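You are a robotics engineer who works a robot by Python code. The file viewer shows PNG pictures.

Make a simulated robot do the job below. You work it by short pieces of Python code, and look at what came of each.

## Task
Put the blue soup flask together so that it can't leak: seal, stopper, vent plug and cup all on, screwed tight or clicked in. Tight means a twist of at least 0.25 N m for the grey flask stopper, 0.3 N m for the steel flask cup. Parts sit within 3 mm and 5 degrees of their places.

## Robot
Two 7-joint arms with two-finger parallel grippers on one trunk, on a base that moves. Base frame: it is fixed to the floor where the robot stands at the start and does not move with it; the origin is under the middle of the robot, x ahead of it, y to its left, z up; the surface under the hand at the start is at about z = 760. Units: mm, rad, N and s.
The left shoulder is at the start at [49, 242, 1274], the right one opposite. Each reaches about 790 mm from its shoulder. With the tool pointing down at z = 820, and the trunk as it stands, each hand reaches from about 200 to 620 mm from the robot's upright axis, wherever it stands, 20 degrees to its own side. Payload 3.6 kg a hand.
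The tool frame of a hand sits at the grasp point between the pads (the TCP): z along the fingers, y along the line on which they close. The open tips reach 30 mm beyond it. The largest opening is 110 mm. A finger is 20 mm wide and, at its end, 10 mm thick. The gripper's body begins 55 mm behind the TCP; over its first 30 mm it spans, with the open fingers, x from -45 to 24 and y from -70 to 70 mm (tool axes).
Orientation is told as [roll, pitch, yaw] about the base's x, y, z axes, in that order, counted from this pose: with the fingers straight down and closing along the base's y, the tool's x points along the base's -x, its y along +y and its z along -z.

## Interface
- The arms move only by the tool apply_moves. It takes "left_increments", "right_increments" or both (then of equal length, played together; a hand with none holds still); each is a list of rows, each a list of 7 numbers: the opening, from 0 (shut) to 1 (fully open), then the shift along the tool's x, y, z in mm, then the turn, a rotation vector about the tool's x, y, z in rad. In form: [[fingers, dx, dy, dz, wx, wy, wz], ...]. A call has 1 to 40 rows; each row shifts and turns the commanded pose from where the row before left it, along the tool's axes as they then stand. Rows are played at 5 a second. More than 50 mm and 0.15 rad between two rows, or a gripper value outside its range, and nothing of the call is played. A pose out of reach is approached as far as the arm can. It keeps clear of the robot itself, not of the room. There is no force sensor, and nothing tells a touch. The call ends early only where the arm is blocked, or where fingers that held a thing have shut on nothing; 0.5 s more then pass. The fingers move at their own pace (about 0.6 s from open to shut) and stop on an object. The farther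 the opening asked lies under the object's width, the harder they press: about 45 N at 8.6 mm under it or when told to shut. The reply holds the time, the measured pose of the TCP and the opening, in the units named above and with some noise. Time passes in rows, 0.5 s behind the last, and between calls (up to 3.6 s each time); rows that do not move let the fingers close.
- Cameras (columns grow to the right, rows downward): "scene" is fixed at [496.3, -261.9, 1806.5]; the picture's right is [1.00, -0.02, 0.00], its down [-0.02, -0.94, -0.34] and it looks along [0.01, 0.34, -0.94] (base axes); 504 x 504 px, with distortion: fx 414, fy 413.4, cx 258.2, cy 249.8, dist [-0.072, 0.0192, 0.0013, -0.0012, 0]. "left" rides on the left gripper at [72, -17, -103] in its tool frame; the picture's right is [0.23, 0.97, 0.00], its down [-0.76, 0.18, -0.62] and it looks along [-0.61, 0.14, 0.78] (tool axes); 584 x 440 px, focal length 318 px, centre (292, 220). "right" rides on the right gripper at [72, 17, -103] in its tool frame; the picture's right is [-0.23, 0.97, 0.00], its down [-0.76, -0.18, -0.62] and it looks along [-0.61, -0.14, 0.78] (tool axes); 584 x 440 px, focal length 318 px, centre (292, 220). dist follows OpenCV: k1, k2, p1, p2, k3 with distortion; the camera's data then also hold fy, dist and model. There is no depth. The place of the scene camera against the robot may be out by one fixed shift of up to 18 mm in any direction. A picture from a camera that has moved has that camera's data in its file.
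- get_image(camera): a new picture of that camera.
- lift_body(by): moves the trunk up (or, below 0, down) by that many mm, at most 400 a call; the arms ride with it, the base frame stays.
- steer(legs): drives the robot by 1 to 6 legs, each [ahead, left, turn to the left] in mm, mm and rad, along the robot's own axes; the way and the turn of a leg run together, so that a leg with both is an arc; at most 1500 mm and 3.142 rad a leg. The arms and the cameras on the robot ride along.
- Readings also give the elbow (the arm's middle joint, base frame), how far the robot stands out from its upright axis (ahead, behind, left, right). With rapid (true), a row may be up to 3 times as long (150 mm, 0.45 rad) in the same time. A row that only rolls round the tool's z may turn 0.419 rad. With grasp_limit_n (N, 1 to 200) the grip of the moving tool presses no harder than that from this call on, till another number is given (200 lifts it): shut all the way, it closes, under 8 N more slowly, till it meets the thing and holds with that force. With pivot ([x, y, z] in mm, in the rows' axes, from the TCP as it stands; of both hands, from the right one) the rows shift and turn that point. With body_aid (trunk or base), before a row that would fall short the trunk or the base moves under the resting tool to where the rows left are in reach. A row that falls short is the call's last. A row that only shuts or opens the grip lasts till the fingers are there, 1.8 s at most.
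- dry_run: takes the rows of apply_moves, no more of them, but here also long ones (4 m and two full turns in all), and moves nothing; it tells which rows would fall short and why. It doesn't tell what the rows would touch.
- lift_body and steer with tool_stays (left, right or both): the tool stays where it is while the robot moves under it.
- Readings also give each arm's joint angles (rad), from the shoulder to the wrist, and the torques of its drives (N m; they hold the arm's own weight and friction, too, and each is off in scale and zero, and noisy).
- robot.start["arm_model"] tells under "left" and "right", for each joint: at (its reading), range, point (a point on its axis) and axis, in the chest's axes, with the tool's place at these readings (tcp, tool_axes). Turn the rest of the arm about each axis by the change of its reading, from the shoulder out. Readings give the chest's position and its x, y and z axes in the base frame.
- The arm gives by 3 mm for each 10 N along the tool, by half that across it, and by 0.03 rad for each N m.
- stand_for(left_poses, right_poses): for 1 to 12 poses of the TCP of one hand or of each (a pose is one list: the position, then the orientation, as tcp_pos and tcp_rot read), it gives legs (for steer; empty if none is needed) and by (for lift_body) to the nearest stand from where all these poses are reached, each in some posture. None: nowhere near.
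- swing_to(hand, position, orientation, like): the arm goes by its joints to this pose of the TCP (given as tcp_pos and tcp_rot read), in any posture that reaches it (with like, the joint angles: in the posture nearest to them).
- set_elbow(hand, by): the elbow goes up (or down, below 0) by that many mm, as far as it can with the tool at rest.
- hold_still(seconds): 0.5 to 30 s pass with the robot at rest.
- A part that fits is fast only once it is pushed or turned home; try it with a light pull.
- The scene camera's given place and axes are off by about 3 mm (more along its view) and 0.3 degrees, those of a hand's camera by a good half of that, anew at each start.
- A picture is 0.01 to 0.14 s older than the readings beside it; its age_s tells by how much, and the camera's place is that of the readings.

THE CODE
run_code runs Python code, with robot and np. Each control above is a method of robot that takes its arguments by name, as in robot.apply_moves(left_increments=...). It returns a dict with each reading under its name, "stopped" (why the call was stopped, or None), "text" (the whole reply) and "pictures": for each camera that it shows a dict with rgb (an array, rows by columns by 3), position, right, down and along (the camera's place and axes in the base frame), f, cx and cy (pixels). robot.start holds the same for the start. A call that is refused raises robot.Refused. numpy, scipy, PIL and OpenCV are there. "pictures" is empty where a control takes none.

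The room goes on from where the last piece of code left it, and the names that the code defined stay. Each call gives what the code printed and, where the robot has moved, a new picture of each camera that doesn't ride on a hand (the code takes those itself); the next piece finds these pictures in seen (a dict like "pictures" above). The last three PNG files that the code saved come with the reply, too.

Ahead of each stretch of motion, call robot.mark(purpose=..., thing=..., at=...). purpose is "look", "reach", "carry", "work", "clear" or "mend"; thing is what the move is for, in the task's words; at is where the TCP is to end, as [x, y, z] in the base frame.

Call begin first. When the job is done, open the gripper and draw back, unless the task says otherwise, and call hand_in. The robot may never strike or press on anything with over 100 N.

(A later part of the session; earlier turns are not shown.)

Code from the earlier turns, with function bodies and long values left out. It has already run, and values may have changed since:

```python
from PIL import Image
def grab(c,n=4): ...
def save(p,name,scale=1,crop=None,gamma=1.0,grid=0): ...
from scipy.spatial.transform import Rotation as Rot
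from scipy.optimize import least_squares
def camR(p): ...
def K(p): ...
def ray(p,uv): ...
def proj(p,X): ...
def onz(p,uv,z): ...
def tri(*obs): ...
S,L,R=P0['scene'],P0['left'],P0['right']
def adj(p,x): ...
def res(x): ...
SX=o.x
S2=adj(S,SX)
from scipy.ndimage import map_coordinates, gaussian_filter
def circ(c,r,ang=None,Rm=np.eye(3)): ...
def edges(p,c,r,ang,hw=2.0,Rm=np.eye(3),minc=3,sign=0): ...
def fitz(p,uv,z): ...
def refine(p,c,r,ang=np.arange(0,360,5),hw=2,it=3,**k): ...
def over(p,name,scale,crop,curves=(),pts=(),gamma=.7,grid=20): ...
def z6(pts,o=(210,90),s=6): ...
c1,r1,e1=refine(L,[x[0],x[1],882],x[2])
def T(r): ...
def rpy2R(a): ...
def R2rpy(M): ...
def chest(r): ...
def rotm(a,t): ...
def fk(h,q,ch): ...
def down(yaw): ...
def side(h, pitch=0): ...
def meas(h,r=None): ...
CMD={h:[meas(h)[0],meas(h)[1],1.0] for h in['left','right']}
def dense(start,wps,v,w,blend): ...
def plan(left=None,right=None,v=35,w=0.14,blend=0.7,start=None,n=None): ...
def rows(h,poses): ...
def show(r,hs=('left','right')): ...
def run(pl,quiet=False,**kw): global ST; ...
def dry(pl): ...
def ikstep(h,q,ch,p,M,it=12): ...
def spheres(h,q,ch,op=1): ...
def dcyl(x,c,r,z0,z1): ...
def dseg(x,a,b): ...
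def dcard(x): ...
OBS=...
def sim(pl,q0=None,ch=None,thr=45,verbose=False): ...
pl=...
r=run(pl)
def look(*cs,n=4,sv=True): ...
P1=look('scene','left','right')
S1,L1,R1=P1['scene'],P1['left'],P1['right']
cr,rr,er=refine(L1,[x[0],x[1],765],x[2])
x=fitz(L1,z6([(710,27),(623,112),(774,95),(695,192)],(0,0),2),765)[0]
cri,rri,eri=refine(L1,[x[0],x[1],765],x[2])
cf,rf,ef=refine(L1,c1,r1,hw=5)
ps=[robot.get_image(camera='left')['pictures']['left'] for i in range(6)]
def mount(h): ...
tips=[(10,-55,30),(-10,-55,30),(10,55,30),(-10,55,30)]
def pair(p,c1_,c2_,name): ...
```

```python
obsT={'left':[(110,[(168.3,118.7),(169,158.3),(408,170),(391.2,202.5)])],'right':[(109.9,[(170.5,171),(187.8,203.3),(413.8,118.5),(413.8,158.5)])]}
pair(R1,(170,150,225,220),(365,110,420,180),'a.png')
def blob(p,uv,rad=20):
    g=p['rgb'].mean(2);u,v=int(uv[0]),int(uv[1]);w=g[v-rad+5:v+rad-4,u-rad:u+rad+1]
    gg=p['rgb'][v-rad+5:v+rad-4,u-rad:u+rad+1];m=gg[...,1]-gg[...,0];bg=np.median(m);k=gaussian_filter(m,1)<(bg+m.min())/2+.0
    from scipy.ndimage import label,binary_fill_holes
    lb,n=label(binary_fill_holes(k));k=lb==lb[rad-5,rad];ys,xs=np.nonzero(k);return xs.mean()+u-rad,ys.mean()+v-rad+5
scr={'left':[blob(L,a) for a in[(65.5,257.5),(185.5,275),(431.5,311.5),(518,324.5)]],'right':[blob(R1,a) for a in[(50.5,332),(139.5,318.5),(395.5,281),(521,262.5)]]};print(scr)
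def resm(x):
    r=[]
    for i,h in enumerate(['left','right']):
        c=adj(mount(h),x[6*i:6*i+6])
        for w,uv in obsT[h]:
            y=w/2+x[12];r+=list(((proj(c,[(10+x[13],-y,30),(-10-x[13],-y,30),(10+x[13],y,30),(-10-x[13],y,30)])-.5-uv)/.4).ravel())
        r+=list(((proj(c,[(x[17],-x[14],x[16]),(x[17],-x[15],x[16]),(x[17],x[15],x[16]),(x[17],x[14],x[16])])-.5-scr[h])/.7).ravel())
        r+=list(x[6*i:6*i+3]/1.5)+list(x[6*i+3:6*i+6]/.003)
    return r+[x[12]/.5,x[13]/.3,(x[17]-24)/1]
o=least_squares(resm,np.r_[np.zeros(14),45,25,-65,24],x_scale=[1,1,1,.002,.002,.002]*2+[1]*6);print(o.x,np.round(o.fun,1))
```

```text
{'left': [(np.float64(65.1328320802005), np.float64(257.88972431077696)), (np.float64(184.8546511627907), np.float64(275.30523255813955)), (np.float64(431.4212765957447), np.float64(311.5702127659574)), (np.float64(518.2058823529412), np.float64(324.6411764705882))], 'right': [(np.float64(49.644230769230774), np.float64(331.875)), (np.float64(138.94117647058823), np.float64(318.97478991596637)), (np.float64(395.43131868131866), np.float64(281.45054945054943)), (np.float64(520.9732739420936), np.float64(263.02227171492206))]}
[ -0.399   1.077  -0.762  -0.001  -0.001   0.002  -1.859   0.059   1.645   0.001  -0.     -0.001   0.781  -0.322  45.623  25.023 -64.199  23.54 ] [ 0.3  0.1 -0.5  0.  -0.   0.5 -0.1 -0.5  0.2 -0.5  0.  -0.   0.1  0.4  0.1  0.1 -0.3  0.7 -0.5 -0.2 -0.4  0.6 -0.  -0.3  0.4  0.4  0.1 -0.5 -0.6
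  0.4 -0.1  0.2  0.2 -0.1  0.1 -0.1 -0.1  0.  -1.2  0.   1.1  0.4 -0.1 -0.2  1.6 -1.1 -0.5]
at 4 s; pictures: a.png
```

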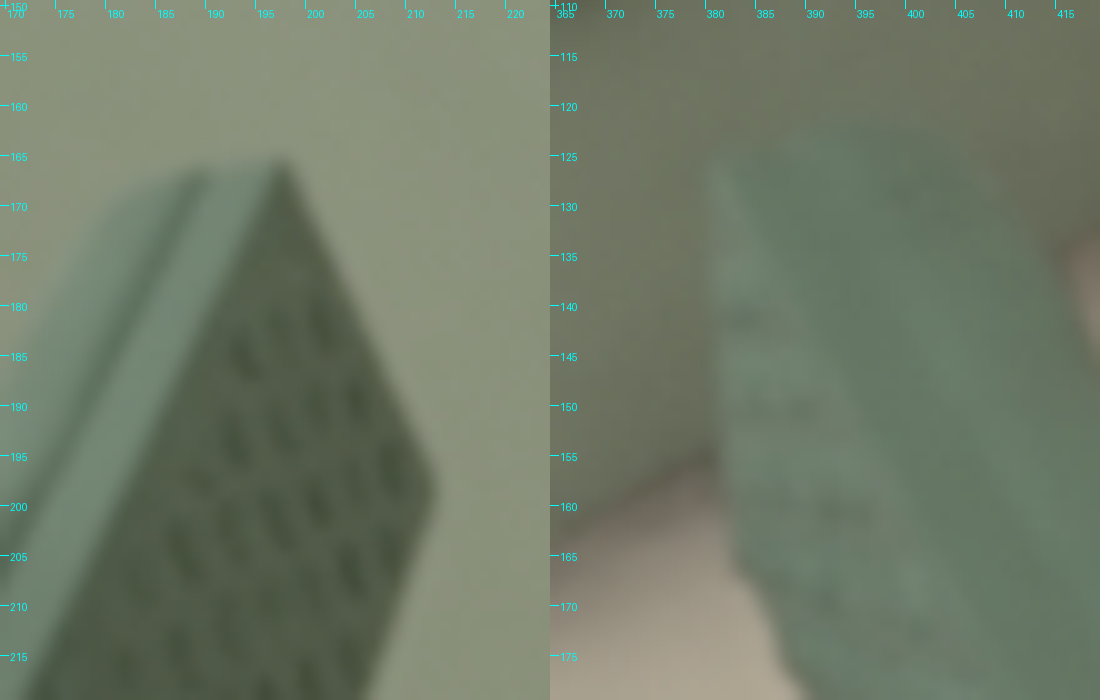

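```python
obsT['right'].append((82.3,[(197.8,165),(213.3,198.3),(380.5,125),(382.7,165.5)]))
o=least_squares(resm,o.x,x_scale=[1,1,1,.002,.002,.002]*2+[1]*6);print(o.x)
MX={'left':o.x[:6],'right':o.x[6:12]}
def toolcam(h):
    c=adj(mount(h),MX[h]);c['cx']-=.5;c['cy']-=.5;return c
def setpose(p,h,t,M):
    q=dict(p);c=toolcam(h);q['cx']=c['cx'];q['cy']=c['cy'];q['position']=t+M@c['position']
    for k in['right','down','along']:q[k]=M@c[k]
    q['T']=(t,M);return q
def fix(p,h,usecmd=True,pr=True):
    m=mount(h);Mc=camR(p).T@camR(m);Ms=[Mc,p['tcp'][1]]
    if usecmd and 'cmd' in p:Ms.append(p['cmd'][1])
    M=Rot.from_matrix(Ms).mean().as_matrix();tc=p['position']-M@m['position'];ts=[tc,p['tcp'][0]]
    if usecmd and 'cmd' in p:ts.append(p['cmd'][0])
    if pr:print(h,'pose est',[a.round(1) for a in ts],[np.degrees(R2rpy(a)).round(2) for a in Ms])
    return setpose(p,h,np.mean(ts,0),M)
La=fix(L,'left');Lb=fix(L1,'left');Ra=fix(R,'right');Rb=fix(R1,'right')
for z in(878,880,882,884):print(z,fitz(La,e1,z)[0],fitz(Lb,ef,z)[0])
c_,r_,e0=refine(La,[673,315,765],41.5,ang=np.arange(-85,85,5));c_,r_,e0i=refine(La,[673,315,765],34.3,ang=np.arange(100,260,5))
def fit2(p,eo,ei,z):
    A=onz(p,eo,z)[:,:2];B=onz(p,ei,z)[:,:2]
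    return least_squares(lambda x:np.r_[np.linalg.norm(A-x[:2],axis=1)-x[2],np.linalg.norm(B-x[:2],axis=1)-x[3]],[*np.r_[A,B].mean(0),41,34],loss='soft_l1',f_scale=.2).x
for z in(760,762,764,766,768):print(z,fit2(La,e0,e0i,z),fit2(Lb,er,eri,z))
print(tri((La,(180,109.5)),(Lb,(252,180.5))),tri((La,(160.5,228)),(Lb,(422.5,170.3))))
OBS['handle2']=lambda x:dcyl(x,(361,-155),19,760,880)
OBS['disc']=lambda x:dcyl(x,(411,30),29,760,772)
robot.mark(purpose='reach',thing='seal',at=[620,318,970])
r=robot.set_elbow(hand='left',by=115);ST=r;show(r,['left']);print(r['text'][-400:])
```

```text
[ -0.472   1.064  -0.613  -0.001  -0.001   0.002  -1.93    0.05    1.787   0.001  -0.     -0.001   0.714  -0.285  45.631  25.028 -64.047  23.459]
left pose est [array([ 470.7,  322.9, 1023.3]), array([ 470.5,  322.9, 1023. ])] [array([-0.06, -0.04,  0.1 ]), array([-0.06,  0.  , -0.11])]
left pose est [array([621.5, 317.2, 970.4]), array([619.6, 317.6, 969.2]), array([620., 318., 970.])] [array([  -0.08,   -0.3 , -114.67]), array([  -0.11,   -0.23, -114.59]), array([   0.,    0., -115.])]
right pose est [array([ 468.8, -129.6, 1073.4]), array([ 468.1, -127.8, 1075.2])] [array([-0.04,  0.03,  0.11]), array([ 0.  ,  0.  , -0.11])]
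right pose est [array([ 500.5, -306.6, 1138.7]), array([ 501. , -305.6, 1139.8]), array([ 500., -305., 1140.])] [array([ -0.  ,   0.15, -29.62]), array([  0.11,   0.06, -29.62]), array([  0.,   0., -30.])]
878 [556.775 373.112  31.61 ] [551.567 371.981  31.965]
880 [555.507 372.581  31.356] [552.433 372.16   31.637]
882 [554.239 372.05   31.102] [553.298 372.339  31.31 ]
884 [552.971 371.519  30.848] [554.164 372.518  30.983]
fit [675.298 315.93  765.   ] 41.54 sd 0.14 n 34
fit [674.968 315.944 765.   ] 34.05 sd 0.14 n 30
760 [678.966 316.063  42.212  34.655] [673.201 314.621  42.134  34.864]
762 [677.44  316.014  41.981  34.466] [672.964 315.098  41.865  34.642]
764 [675.913 315.965  41.751  34.277] [672.727 315.576  41.596  34.419]
766 [674.387 315.916  41.521  34.088] [672.49  316.054  41.327  34.196]
768 [672.861 315.867  41.29   33.899] [672.253 316.532  41.058  33.974]
(array([553.044, 211.581, 764.36 ]), [array([-0.1,  0. ]), array([-0.1, -0.1])]) (array([742.185, 185.125, 762.976]), [array([-0.,  0.]), array([-0. , -0.1])])
t 6.4 stopped None chest [29.7, -0.5, 1274.9] [0.9967, 0.0001, -0.0807]
left [620.4 316.4 968.8] [   0.     0.  -114.9] w 110.0 err [ 0.4 -1.6 -1.2] [-0.     0.     0.001] elbow [350.5, 325.2, 1269.6]
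   q [1.714, 0.314, -2.541, 0.651, 2.805, -1.307, -1.552] tau [20.19, 0.12, 2.1, -4.28, -0.07, -0.26, -0.1]
, 0.878, -1.899, 1.599, -1.923, 1.829, -2.524]
right_joint torques: [19.98, -1.98, 8.37, -0.82, 0.2, 0.1, -0.08]
right_elbow: [257.9, -465.4, 1338.8]
trunk travel left (down, up): [-389.0, 374.0]
robot x, y, heading: [1.8, 1.1, -0.005]
stands out: [689.0, 270.0, 415.0, 538.0]
chest position: [29.7, -0.5, 1274.9]
chest axes: [[0.9967, 0.0001, -0.0807], [0.0, 1.0, 0.0003], [0.0807, -0.0003, 0.9967]]
at 6 s; pictures: scene
```

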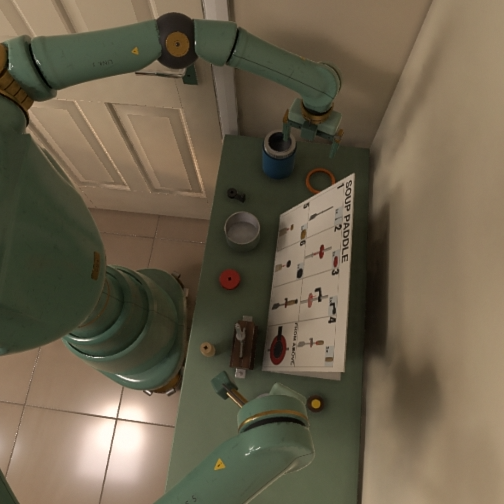

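```python
RING=np.array([672.5,316.2]);FL=np.array([553.7,372.1])
def chg(dz,pitch): return np.array([354*np.sin(pitch),0,1275+dz]),Rot.from_euler('y',pitch).as_matrix()
for pit in(.2,.3,.4):
    q=np.array(ST['left_joint angles'])
    for s in np.linspace(0,1,11):
        ch=chg(-250*s,.08+(pit-.08)*s**2);q,e=ikstep('left',q,ch,*CMD['left'][:2],it=40)
    print(pit,q,e,fk('left',q,ch)[2][3].round())
    pl=plan(left=[([*RING,880],down(-115),1),([*RING,792],down(-115),1),([*RING,930],down(-115),.75),([*FL,930],down(-115),.75),([*FL,910],down(-115),.75)])
    sim(pl,{'left':q},ch)
```

```text
0.2 [ 2.389  0.478 -2.43   1.007  2.862 -1.773 -1.209] 0.09953069312890145 [ 335.  368. 1169.]
left 18 rows; ikerr 0.1 q [ 2.5   0.77 -2.51  1.45  2.59 -1.55 -1.2 ] elbow [ 281.  447. 1161.] {'flask': (-4, 'finger', 17), 'table': (24, 'finger', 7), 'wall': (10, 'cam', 17)}
   qmin [ 1.97  0.34 -2.51  0.59  2.59 -1.8  -1.43] qmax [ 2.5   0.77 -2.36  1.45  2.86 -1.55 -1.19]
0.3 [ 2.638  0.523 -2.559  1.243  2.862 -1.646 -1.212] 0.09648023243737308 [ 340.  383. 1195.]
left 18 rows; ikerr 0.2 q [ 2.71  0.85 -2.57  1.62  2.55 -1.53 -1.14] elbow [ 287.  464. 1166.] {'flask': (-4, 'finger', 17), 'table': (24, 'finger', 7), 'wall': (10, 'cam', 17)}
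   qmin [ 2.23  0.43 -2.57  0.97  2.55 -1.64 -1.38] qmax [ 2.72  0.85 -2.51  1.62  2.86 -1.38 -1.14]
0.4 [ 2.833  0.601 -2.566  1.43   2.8   -1.611 -1.144] 0.08369305255644548 [ 347.  405. 1204.]
left 18 rows; ikerr 0.2 q [ 2.89  0.95 -2.57  1.76  2.49 -1.58 -1.04] elbow [ 294.  485. 1158.] {'flask': (-4, 'finger', 17), 'table': (24, 'finger', 7), 'wall': (6, 'fore', 16)}
   qmin [ 2.43  0.53 -2.57  1.21  2.49 -1.61 -1.3 ] qmax [ 2.9   0.95 -2.52  1.76  2.8  -1.3  -1.04]
at 6 s; pictures: none, as the robot has not moved
```

```python
def vline(*obs):
    A=[];b=[]
    for p,uv in obs:
        d=ray(p,uv);n=np.array([d[1],-d[0]]);n/=np.linalg.norm(n);A.append(n);b.append(n@p['position'][:2])
    return np.linalg.lstsq(np.array(A),np.array(b),rcond=None)[0]
print('frame/wall',vline((La,(449,58)),(La,(583,135)),(S2,(237.5,130)),(S2,(228.5,5))))
print('frame/door',vline((La,(455,3)),(La,(583,24)),(S2,(220.5,130)),(S2,(203,5))))
robot.mark(purpose='reach',thing='seal',at=[620,318,970])
r=robot.lift_body(by=-240,tool_stays='left');ST=r;show(r);print(r['text'][-300:])
P2=look('left','right')
```

```text
frame/wall [436.407 491.247]
frame/door [390.82  442.958]
t 10.8 stopped None chest [114.5, 0.4, 1034.0] [0.9487, 0.0, -0.3162]
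left [619.  317.6 970. ] [  -0.1   -0.1 -115. ] w 110.0 err [-1.  -0.4  0. ] [-0.     0.002 -0.001] elbow [342.2, 391.6, 1208.7]
   q [2.681, 0.548, -2.566, 1.316, 2.827, -1.607, -1.196] tau [15.41, -4.26, 3.78, -4.11, -0.14, -0.06, -0.23]
right [ 500.4 -305.9  900.4] [  0.1  -0.1 -29.6] w 82.1 err [   0.4   -0.9 -239.6] [ 0.001 -0.002  0.007] elbow [290.6, -506.7, 1067.5]
   q [2.166, 1.105, -1.698, 1.979, -2.068, 1.993, -2.412] tau [14.49, -2.82, 7.6, -0.72, 0.12, -0.02, 0.0]
.72, 0.12, -0.02, 0.0]
right_elbow: [290.6, -506.7, 1067.5]
trunk travel left (down, up): [-149.0, 614.0]
robot x, y, heading: [1.8, 1.1, -0.005]
stands out: [688.0, 270.0, 466.0, 576.0]
chest position: [114.5, 0.4, 1034.0]
chest axes: [[0.9487, 0.0, -0.3162], [0.0, 1.0, 0.0], [0.3162, 0.0, 0.9487]]
at 11 s; pictures: scene, left.png, right.png
```

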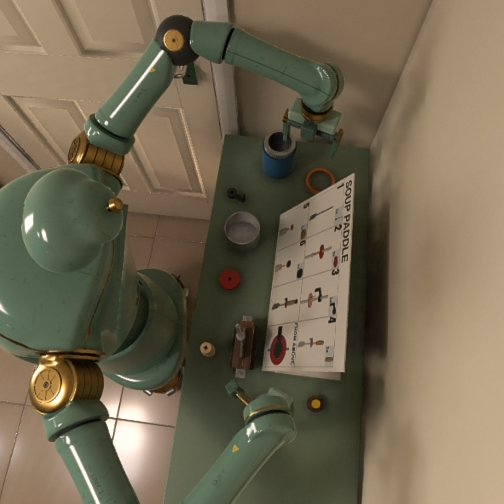

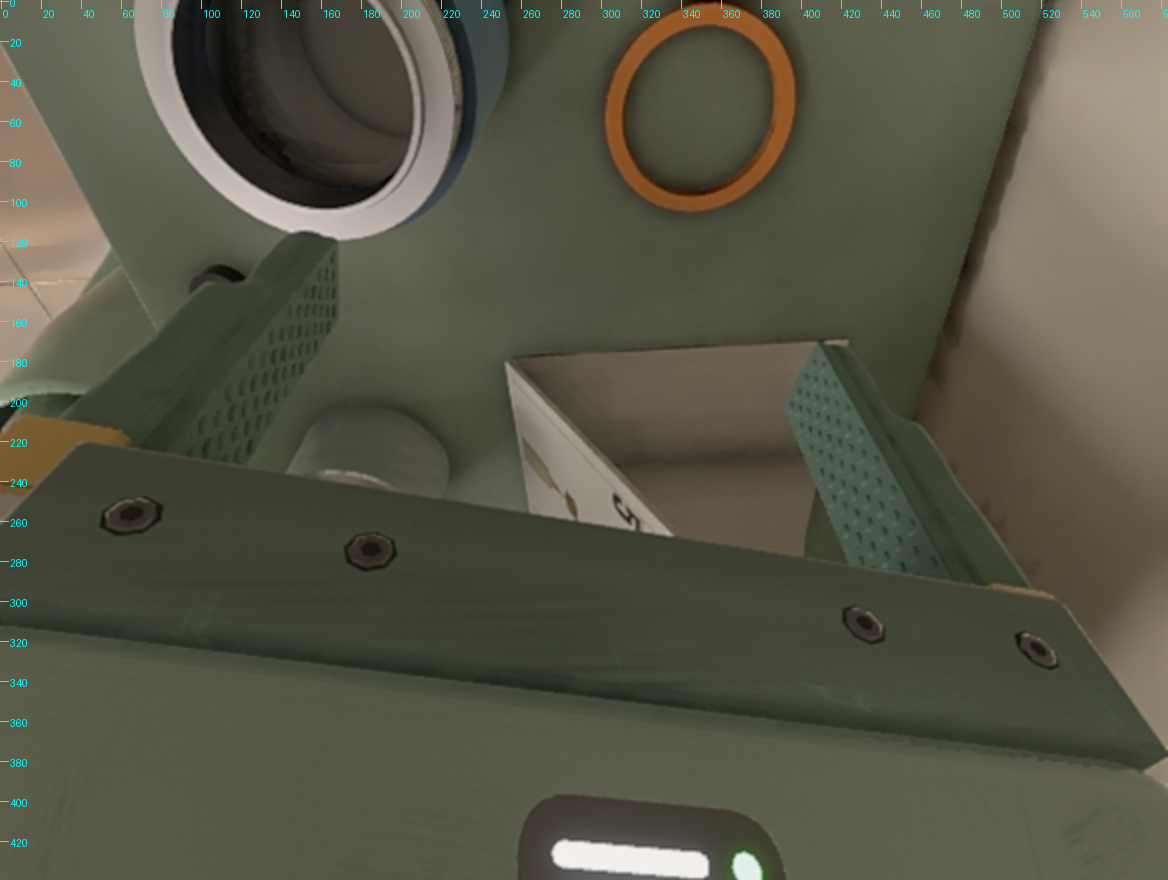

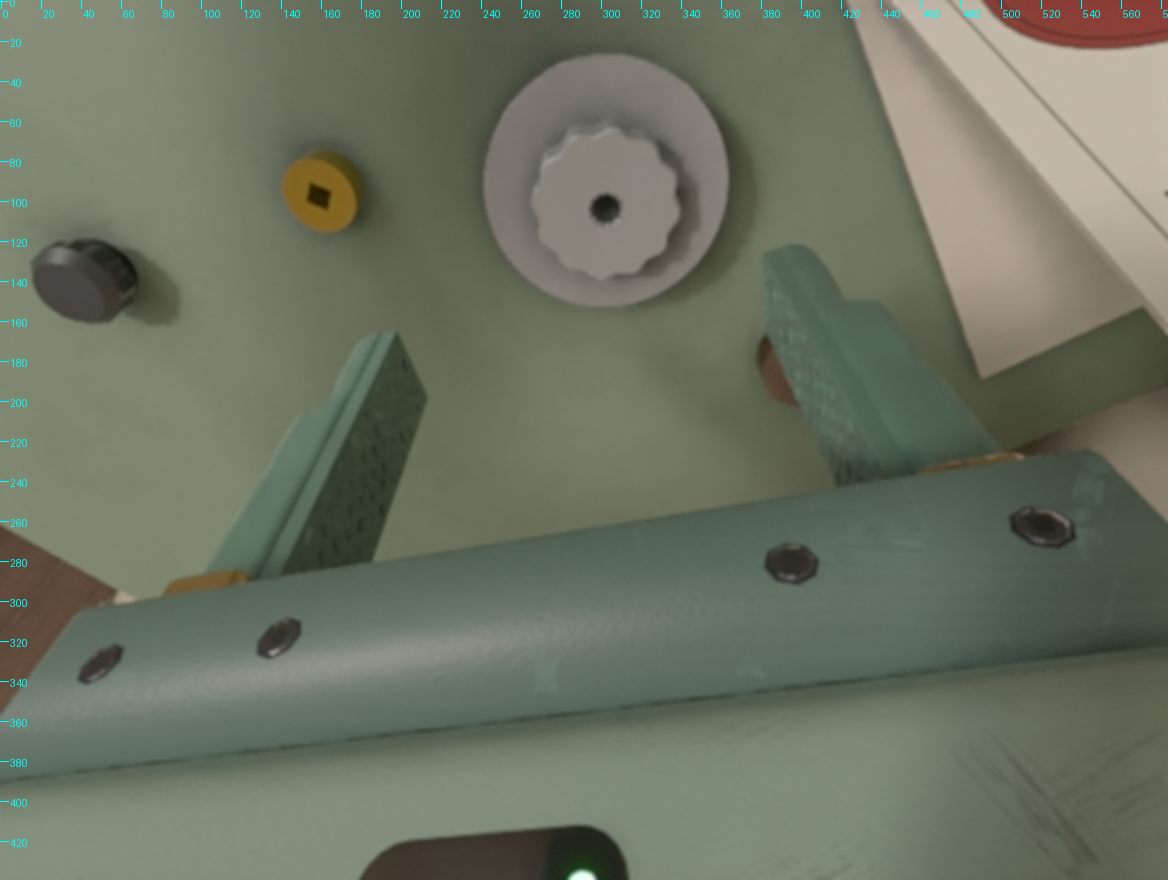

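```python
CMD['right'][0]=np.array([500.3,-305.6,900.]);CMD['right'][1]=down(-29.7);P2['right']['cmd']=list(CMD['right'])
OBS['wall']=lambda x:min((538-.125*(x[0]-260)-x[1])*.99,np.hypot(max(491-.135*(x[0]-436)-x[1],0),max(375-x[0],0)))
pl=plan(left=[([668,316,915],down(-155),.95),([*RING,825],down(-170),.93)]);sim(pl);dry(pl)
robot.mark(purpose='reach',thing='seal',at=[*RING,792])
r=run(pl)
P3=look('left');Lc=fix(P3['left'],'left')
c_,r_,eo3=refine(Lc,[*RING,767],41.2,ang=np.arange(100,280,5),hw=4);c_,r_,ei3=refine(Lc,[*RING,767],34,ang=np.arange(-70,90,5),hw=4)
for z in(762,764,766,768,770):print(z,fit2(La,e0,e0i,z),fit2(Lb,er,eri,z),fit2(Lc,eo3,ei3,z))
over(Lc,'a.png',4.5,(160,10,420,230),[circ([*RING,767],41.2),circ([*RING,767],34),circ([*RING,761],41.2)],[eo3,ei3])
```

```text
left 12 rows; ikerr 0.1 q [ 2.2   0.55 -2.29  1.08  2.52 -1.47 -2.2 ] elbow [ 403.  386. 1095.] {'wall': (44, 'cam', 0), 'flask': (25, 'finger', 5), 'table': (34, 'finger', 11)}
   qmin [ 2.2   0.54 -2.56  1.08  2.52 -1.63 -2.2 ] qmax [ 2.68  0.55 -2.29  1.32  2.82 -1.47 -1.2 ]
every row is in reach
t 14.0 stopped None chest [114.1, -0.9, 1035.6] [0.9491, 0.0, -0.3149]
left [672.5 315.3 825.3] [  -0.1   -0.2 -169.5] w 103.7 err [ 0.  -0.9  0.3] [0.001 0.003 0.009] elbow [399.2, 404.9, 1061.5]
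   q [2.059, 0.621, -1.965, 1.077, 2.332, -1.653, -2.058] tau [19.1, 0.18, 4.88, -1.33, -0.13, -0.16, -0.13]
left pose est [array([673.1, 315.4, 825.7]), array([672.5, 315.3, 825.3]), array([672.5, 316.2, 825. ])] [array([  -0.12,   -0.05, -169.43]), array([  -0.11,   -0.17, -169.48]), array([   0.,    0., -170.])]
fit [672.372 315.569 767.   ] 41.17 sd 0.05 n 36
fit [672.456 315.636 767.   ] 34.12 sd 0.08 n 32
762 [677.44  316.014  41.981  34.466] [672.964 315.098  41.865  34.642] [670.302 314.714  42.46   35.222]
764 [675.913 315.965  41.751  34.277] [672.727 315.576  41.596  34.419] [671.141 315.066  41.951  34.8  ]
766 [674.387 315.916  41.521  34.088] [672.49  316.054  41.327  34.196] [671.981 315.418  41.442  34.378]
768 [672.861 315.867  41.29   33.899] [672.253 316.532  41.058  33.974] [672.82  315.77   40.933  33.955]
770 [671.334 315.818  41.06   33.71 ] [672.016 317.009  40.789  33.751] [673.66  316.122  40.424  33.533]
at 14 s; pictures: scene, left.png, a.png
```

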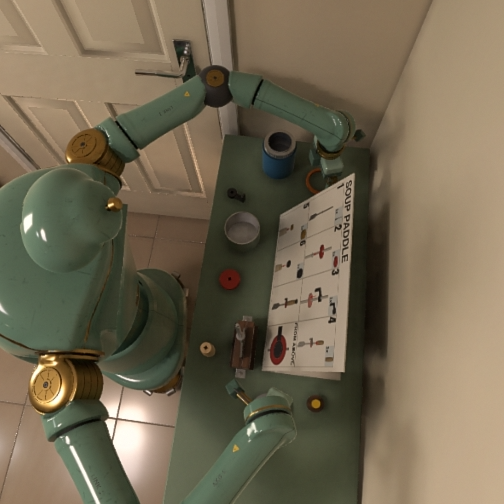

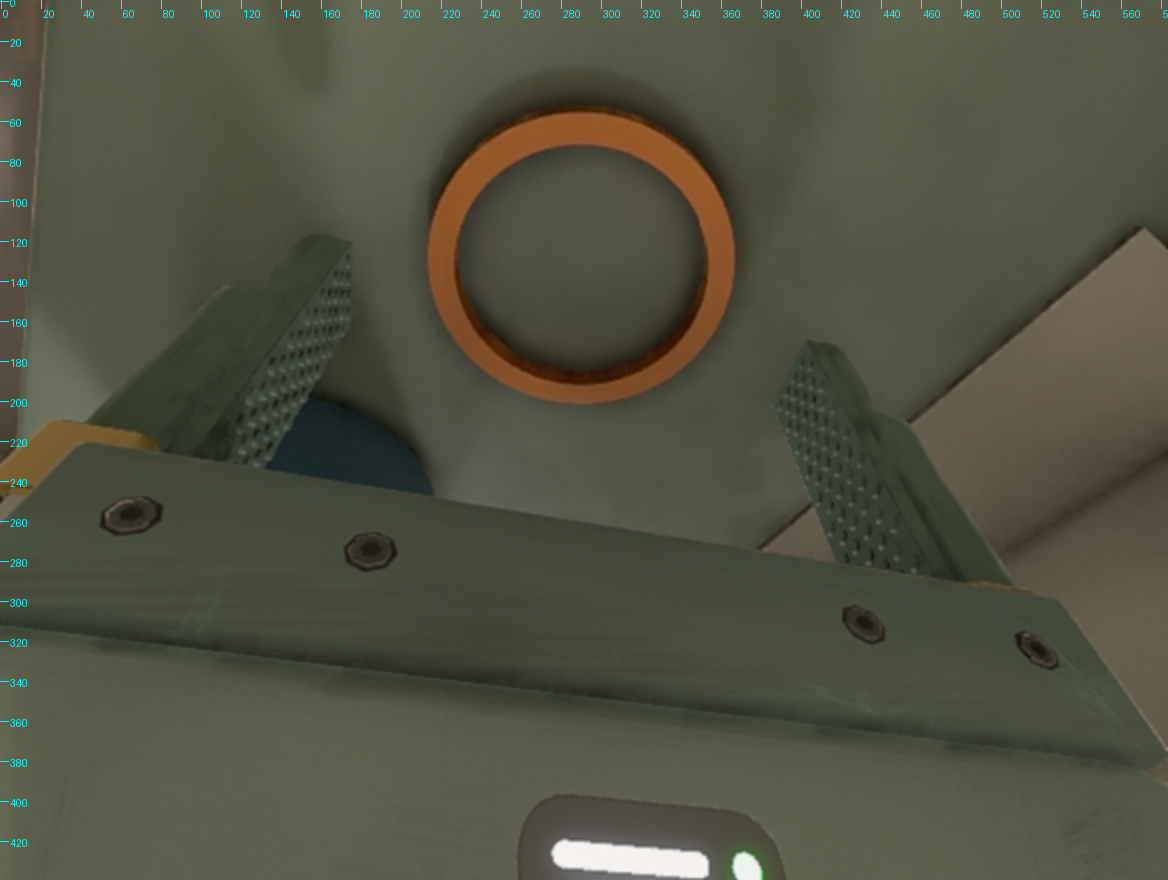

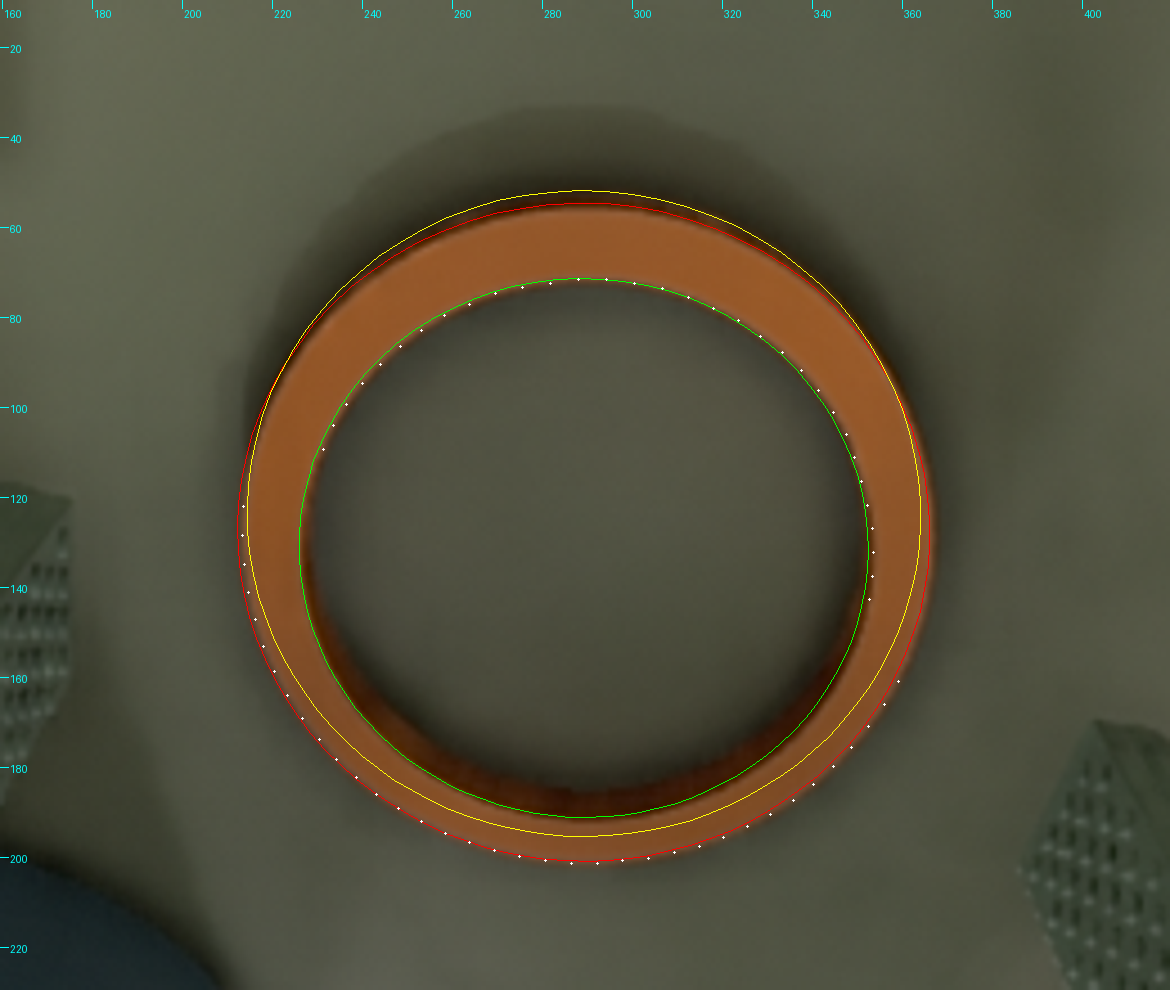

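```python
def hold(h,g,n=1,base=None):
    b=base or CMD[h];return [[b[0].copy(),b[1].copy(),g] for i in range(n)]
pl=plan(left=[([672.4,316.2,792.3],down(-170),.86)],v=14,blend=.5)
pl['left']+=hold('left',0,1,pl['left'][-1])
r=run(pl,grasp_limit_n=16)
P4=look('left')
```

```text
t 16.6 stopped None chest [113.9, -0.8, 1035.7] [0.9492, 0.0001, -0.3146]
left [672.2 314.4 793.2] [   0.1    0.1 -170. ] w 81.0 err [-0.2 -1.8  0.9] [-0.001 -0.002  0.   ] elbow [400.3, 399.0, 1043.0]
   q [1.99, 0.621, -1.948, 1.077, 2.267, -1.585, -2.084] tau [17.68, 0.45, 4.6, -1.21, -0.09, -0.11, -0.18]
at 17 s; pictures: scene, left.png
```

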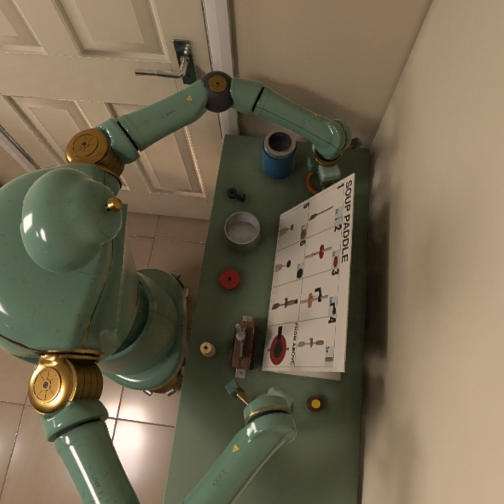

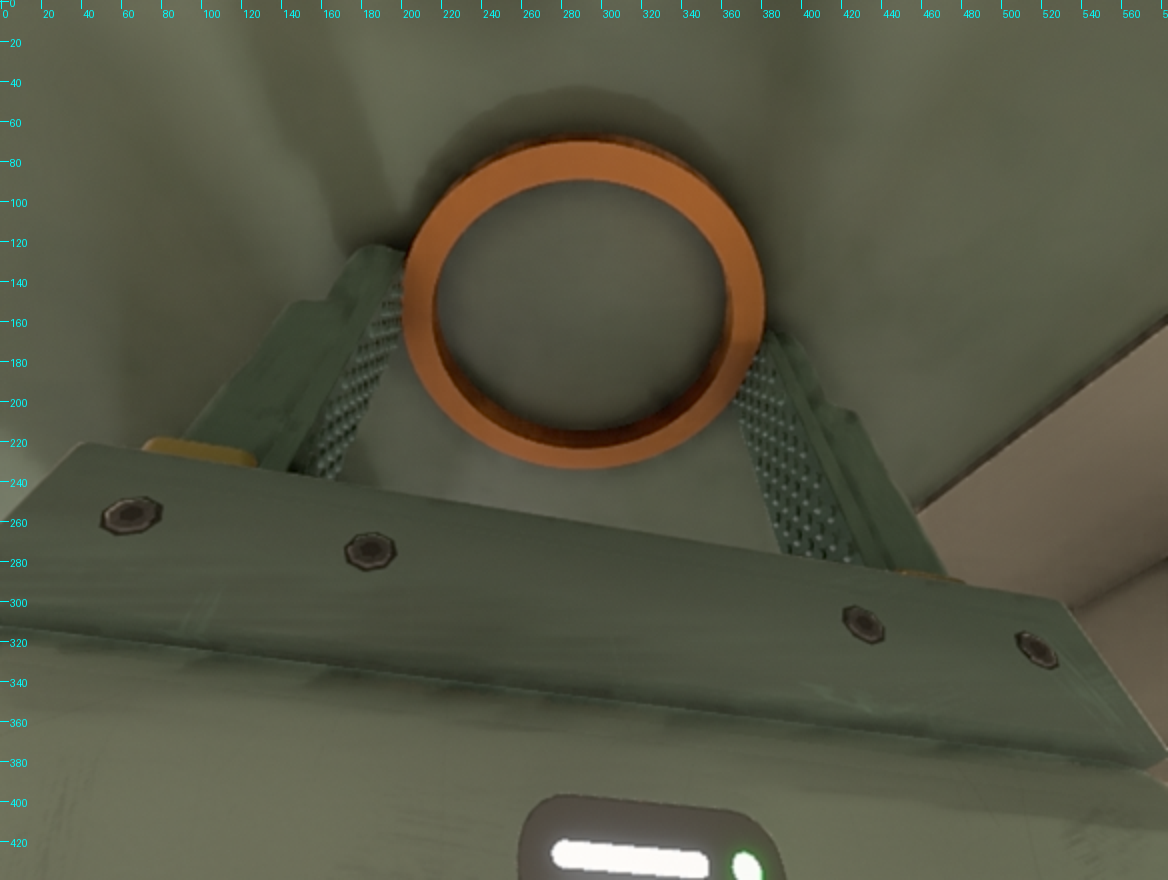

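```python
robot.mark(purpose='carry',thing='seal',at=[*FL,910])
pl=plan(left=[([668,316,935],down(-170),0),([612,338,948],down(-170),0)]);sim(pl)
r=run(pl)
assert r['left_width']>75 and not r['stopped']
r=robot.lift_body(by=240,tool_stays='left');ST=r
CMD['right'][0]=np.array([500.3,-305.6,1140.]);show(r)
P5=look('left')
def tview(p,h): return setpose(p,h,np.zeros(3),np.eye(3))
def fit3d(p,sets,x0,tilt=True):
    # sets: (edge px, radius, dz along normal)
    def f(x):
        Rm=Rot.from_rotvec([x[3],x[4],0]).as_matrix() if tilt else np.eye(3);n=Rm[:,2];r=[]
        for e,rad,dz in sets:
            d=ray(p,e);c=x[:3]+n*dz;X=p['position']+d*(((c-p['position'])@n)/(d@n))[:,None];r+=list(np.linalg.norm(X-c,axis=1)-rad)
        return r
    o=least_squares(f,np.r_[x0,0,0] if tilt else x0,loss='soft_l1',f_scale=.15);return o.x,round(np.median(abs(o.fun)),3)
def ringin(p):
    t=tview(p,'left');_,_,a=refine(t,[0,0,25],41.1,ang=np.arange(90,255,4),hw=4);_,_,b=refine(t,[0,0,25],34,ang=np.arange(-85,60,4),hw=4)
    print('ring in tool',fit3d(t,[(a,41.05,0),(b,34,0)],[0,0,25]),fit3d(t,[(a,41.05,0),(b,34,0)],[0,0,25],False));return a,b
ringin(P4['left']);_=ringin(P5['left'])
```

```text
left 10 rows; ikerr 0.0 q [ 2.36  0.82 -1.98  1.37  2.52 -1.93 -1.85] elbow [ 345.  450. 1125.] {'flask': (36, 'finger', 9), 'table': (3, 'finger', 0), 'wall': (13, 'upper', 8)}
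   qmin [ 1.99  0.62 -1.98  1.06  2.27 -1.93 -2.1 ] qmax [ 2.36  0.82 -1.94  1.37  2.52 -1.59 -1.85]
t 19.1 stopped None chest [114.0, -0.8, 1035.8] [0.9492, 0.0, -0.3147]
left [611.5 337.7 948. ] [   0.1    0.1 -170. ] w 81.0 err [-0.5 -0.3  0. ] [-0.001 -0.002  0.   ] elbow [342.0, 452.2, 1127.4]
   q [2.379, 0.812, -2.0, 1.381, 2.52, -1.913, -1.852] tau [16.46, -2.69, 5.27, -1.66, -0.02, -0.25, -0.12]
t 23.0 stopped None chest [28.0, -0.0, 1273.8] [0.9967, 0.0, -0.0806]
left [611.9 336.7 948.3] [   0.1    0.1 -170. ] w 81.0 err [-0.1 -1.3  0.3] [-0.001 -0.002  0.   ] elbow [337.7, 357.9, 1230.3]
   q [1.545, 0.461, -1.986, 0.67, 2.295, -1.433, -2.382] tau [19.45, 0.94, 2.8, -1.52, -0.1, -0.1, -0.22]
right [ 501.3 -306.6 1138.6] [  0.2  -0.2 -30.1] w 82.1 err [ 1.  -1.  -1.4] [ 0.002 -0.005 -0.007] elbow [260.6, -468.3, 1323.3]
   q [1.913, 0.897, -1.77, 1.606, -2.023, 1.906, -2.536] tau [19.7, -2.24, 8.02, -0.74, 0.27, 0.01, -0.01]
fit [ 1.514 -0.011 25.   ] 40.78 sd 0.1 n 42
fit [ 1.983 -0.146 25.   ] 33.78 sd 0.14 n 37
ring in tool (array([ 1.557, -0.027, 25.536, -0.003, -0.006]), np.float64(0.052)) (array([ 1.672, -0.019, 25.214]), np.float64(0.05))
fit [ 1.349 -0.111 25.   ] 40.7 sd 0.21 n 42
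fit [ 2.192 -0.097 25.   ] 33.61 sd 0.17 n 37
ring in tool (array([ 1.514,  0.034, 25.65 ,  0.004, -0.011]), np.float64(0.057)) (array([ 1.665, -0.06 , 25.167]), np.float64(0.068))
at 23 s; pictures: scene, left.png
```

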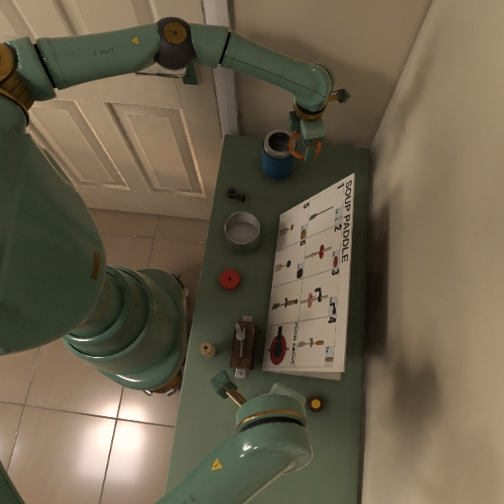

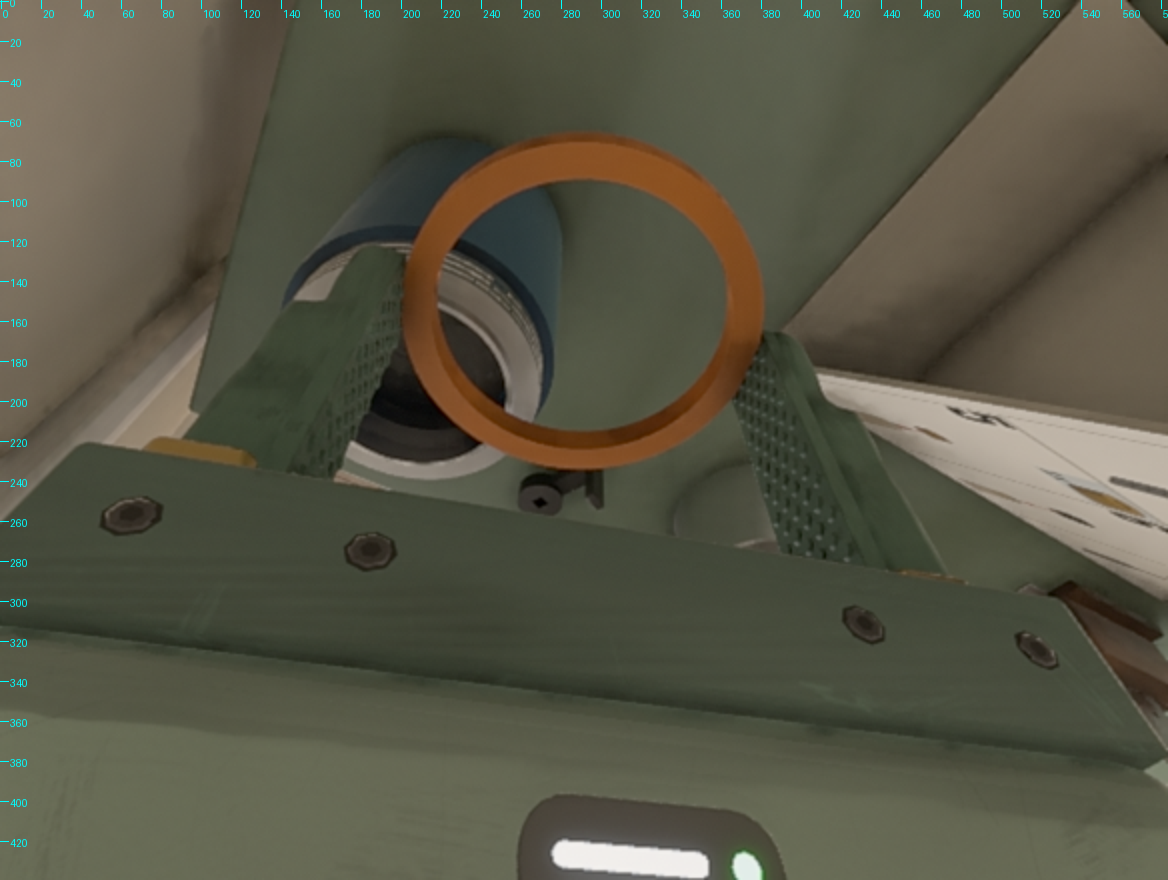

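```python
pl=plan(left=[([552.2,372.4,938],down(-170),0),([552.2,372.4,921],down(-170),0,10)],v=25,blend=.6);sim(pl)
r=run(pl)
P6=look('left');t=tview(P6['left'],'left')
a,b=ringin(P6['left'])
c_,r_,ef6=refine(t,[1.6,0,38],31.05,ang=np.arange(-90,65,4),hw=4)
print(fit3d(t,[(ef6,31.05,0)],[1.6,0,38],False))
over(t,'a.png',5.5,(185,50,395,245),[circ(c_,r_)],[ef6,a,b])
```

```text
left 8 rows; ikerr 0.1 q [ 1.58  0.71 -2.06  1.07  2.15 -1.27 -2.3 ] elbow [ 299.  425. 1241.] {'flask': (7, 'finger', 6), 'wall': (29, 'body', 7)}
   qmin [ 1.54  0.45 -2.06  0.65  2.15 -1.44 -2.4 ] qmax [ 1.61  0.72 -1.98  1.09  2.3  -1.27 -2.28]
t 24.7 stopped None chest [28.0, 0.1, 1273.6] [0.9967, 0.0, -0.0807]
left [551.4 370.1 920. ] [   0.1    0.1 -170. ] w 81.0 err [-0.8 -2.3 -1. ] [-0.001 -0.002  0.   ] elbow [296.4, 429.2, 1238.1]
   q [1.567, 0.724, -2.026, 1.094, 2.119, -1.283, -2.272] tau [17.68, 0.82, 4.82, -1.0, 0.02, -0.17, -0.18]
fit [ 1.391  0.05  25.   ] 40.65 sd 0.1 n 42
fit [ 3.867  0.124 25.   ] 32.13 sd 0.38 n 37
ring in tool (array([ 1.349,  0.216, 26.088,  0.002, -0.015]), np.float64(0.088)) (array([ 1.603,  0.108, 25.343]), np.float64(0.077))
fit [ 0.429 -0.763 38.   ] 31.7 sd 0.47 n 37
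(array([ 1.875, -1.09 , 35.032]), np.float64(0.256))
at 25 s; pictures: scene, left.png, a.png
```

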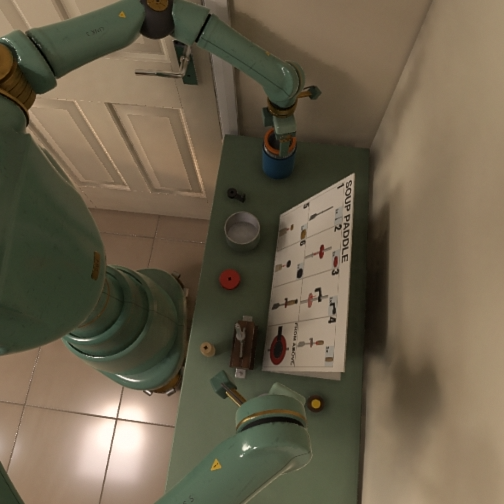

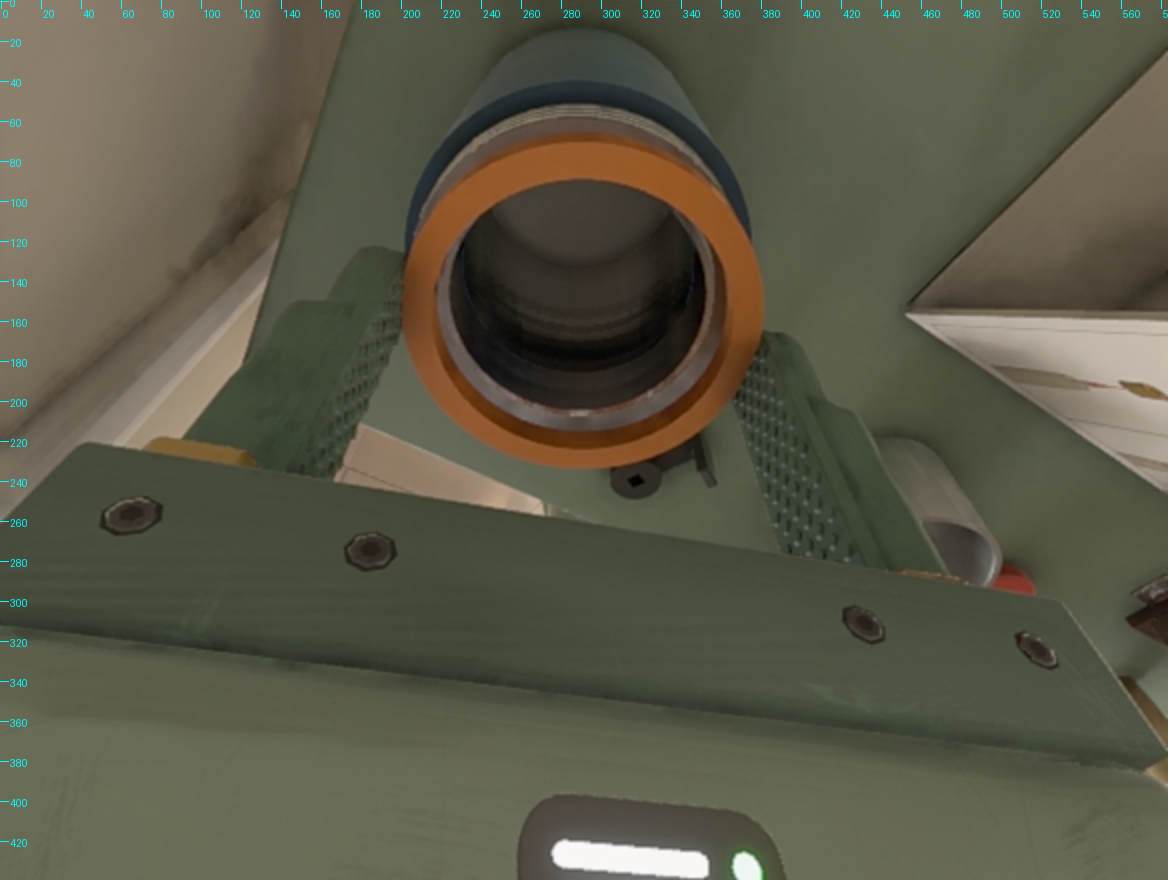

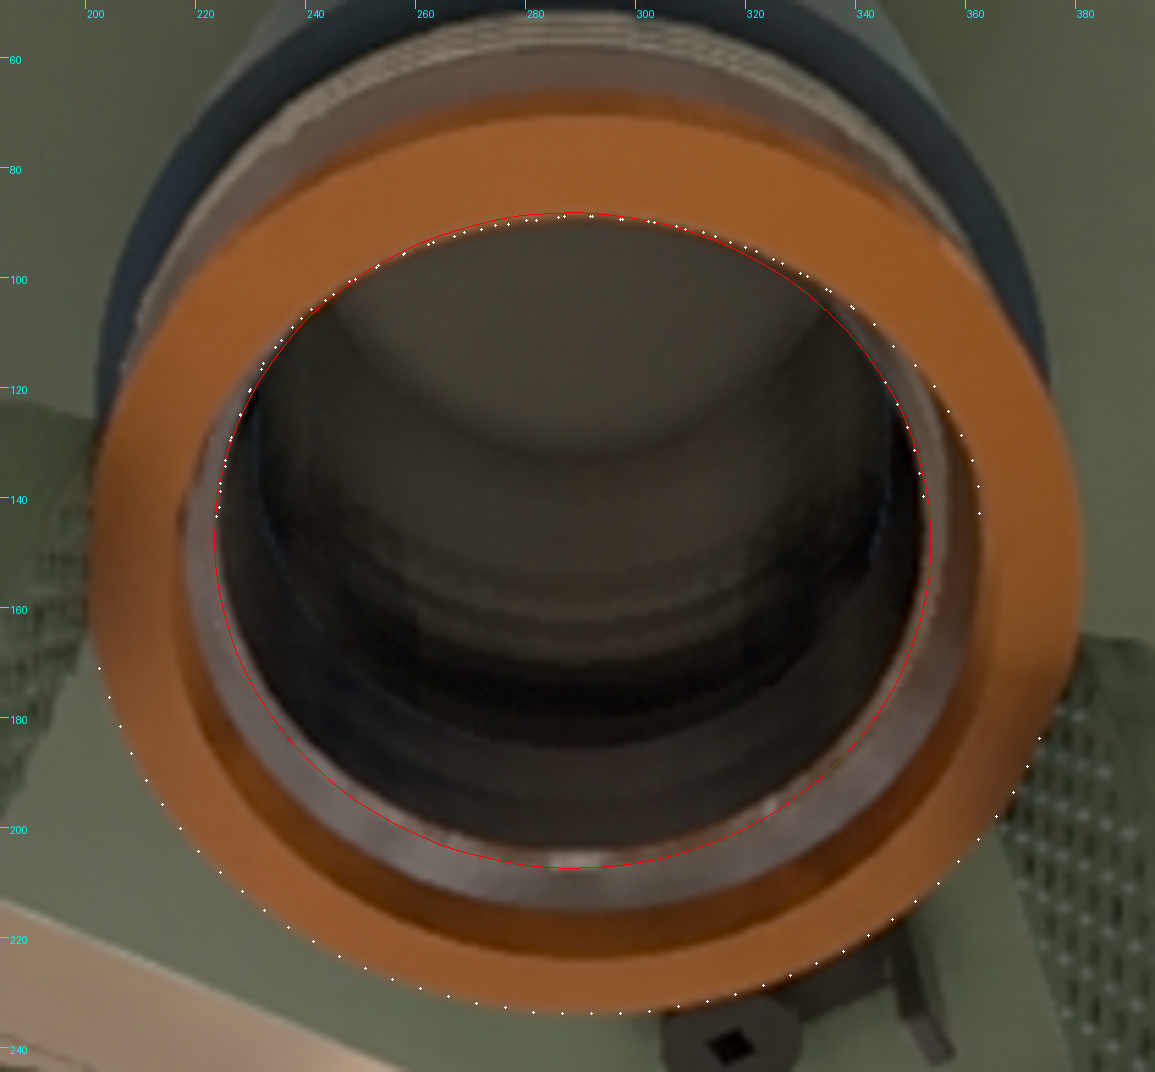

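```python
c_,r_,ef6=refine(t,[1.6,-1,38],31.05,ang=np.arange(65,275,4),hw=2.5,sign=1)
print(fit3d(t,[(ef6,31.05,0)],[1.6,0,38],False))
cn,rn,en=refine(t,[1.6,-1,42],41.9,ang=np.arange(-75,30,4),hw=2,it=1)
print(fit3d(t,[(ef6,31.05,0),(en,41.9,4.3)],[1.6,0,38],False))
cb,rb,eb=refine(t,[1.6,0,32.3],34,ang=np.arange(100,240,4),hw=2,it=1)
for h in(6,6.5,7,7.5):
    X=onz(t,eb,25.25+h);print(h,np.linalg.norm(X[:,:2]-[1.65,0],axis=1).mean())
Ld=fix(P6['left'],'left',False)
for z in(882,883,884):print(z,fitz(La,e1,z)[0],fitz(Lb,ef,z)[0],fitz(Ld,ef6,z)[0])
over(t,'a.png',5.5,(185,30,395,245),[circ(c_,r_),circ([c_[0],c_[1],42],41.9)],[ef6,en,eb])
```

```text
fit [ 1.636 -1.125 38.   ] 31.12 sd 0.08 n 53
(array([ 1.807, -1.161, 37.66 ]), np.float64(0.052))
fit [ 0.535 -0.745 42.   ] 42.65 sd 0.27 n 24
(array([ 1.237, -1.045, 38.347]), np.float64(0.107))
fit [ 2.055 -0.075 32.3  ] 34.14 sd 0.07 n 35
6 33.13467982952099
6.5 33.46072383499734
7 33.78754493219906
7.5 34.11512356920704
left pose est [array([552.9, 370. , 921.1]), array([551.4, 370.1, 920. ])] [array([  -0.02,    0.09, -169.91]), array([   0.06,    0.11, -170.  ])]
882 [554.239 372.05   31.102] [553.298 372.339  31.31 ] [553.391 371.34   31.245]
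883 [553.605 371.785  30.975] [553.731 372.428  31.146] [553.856 371.529  31.025]
884 [552.971 371.519  30.848] [554.164 372.518  30.983] [554.321 371.718  30.805]
at 25 s; pictures: a.png
```

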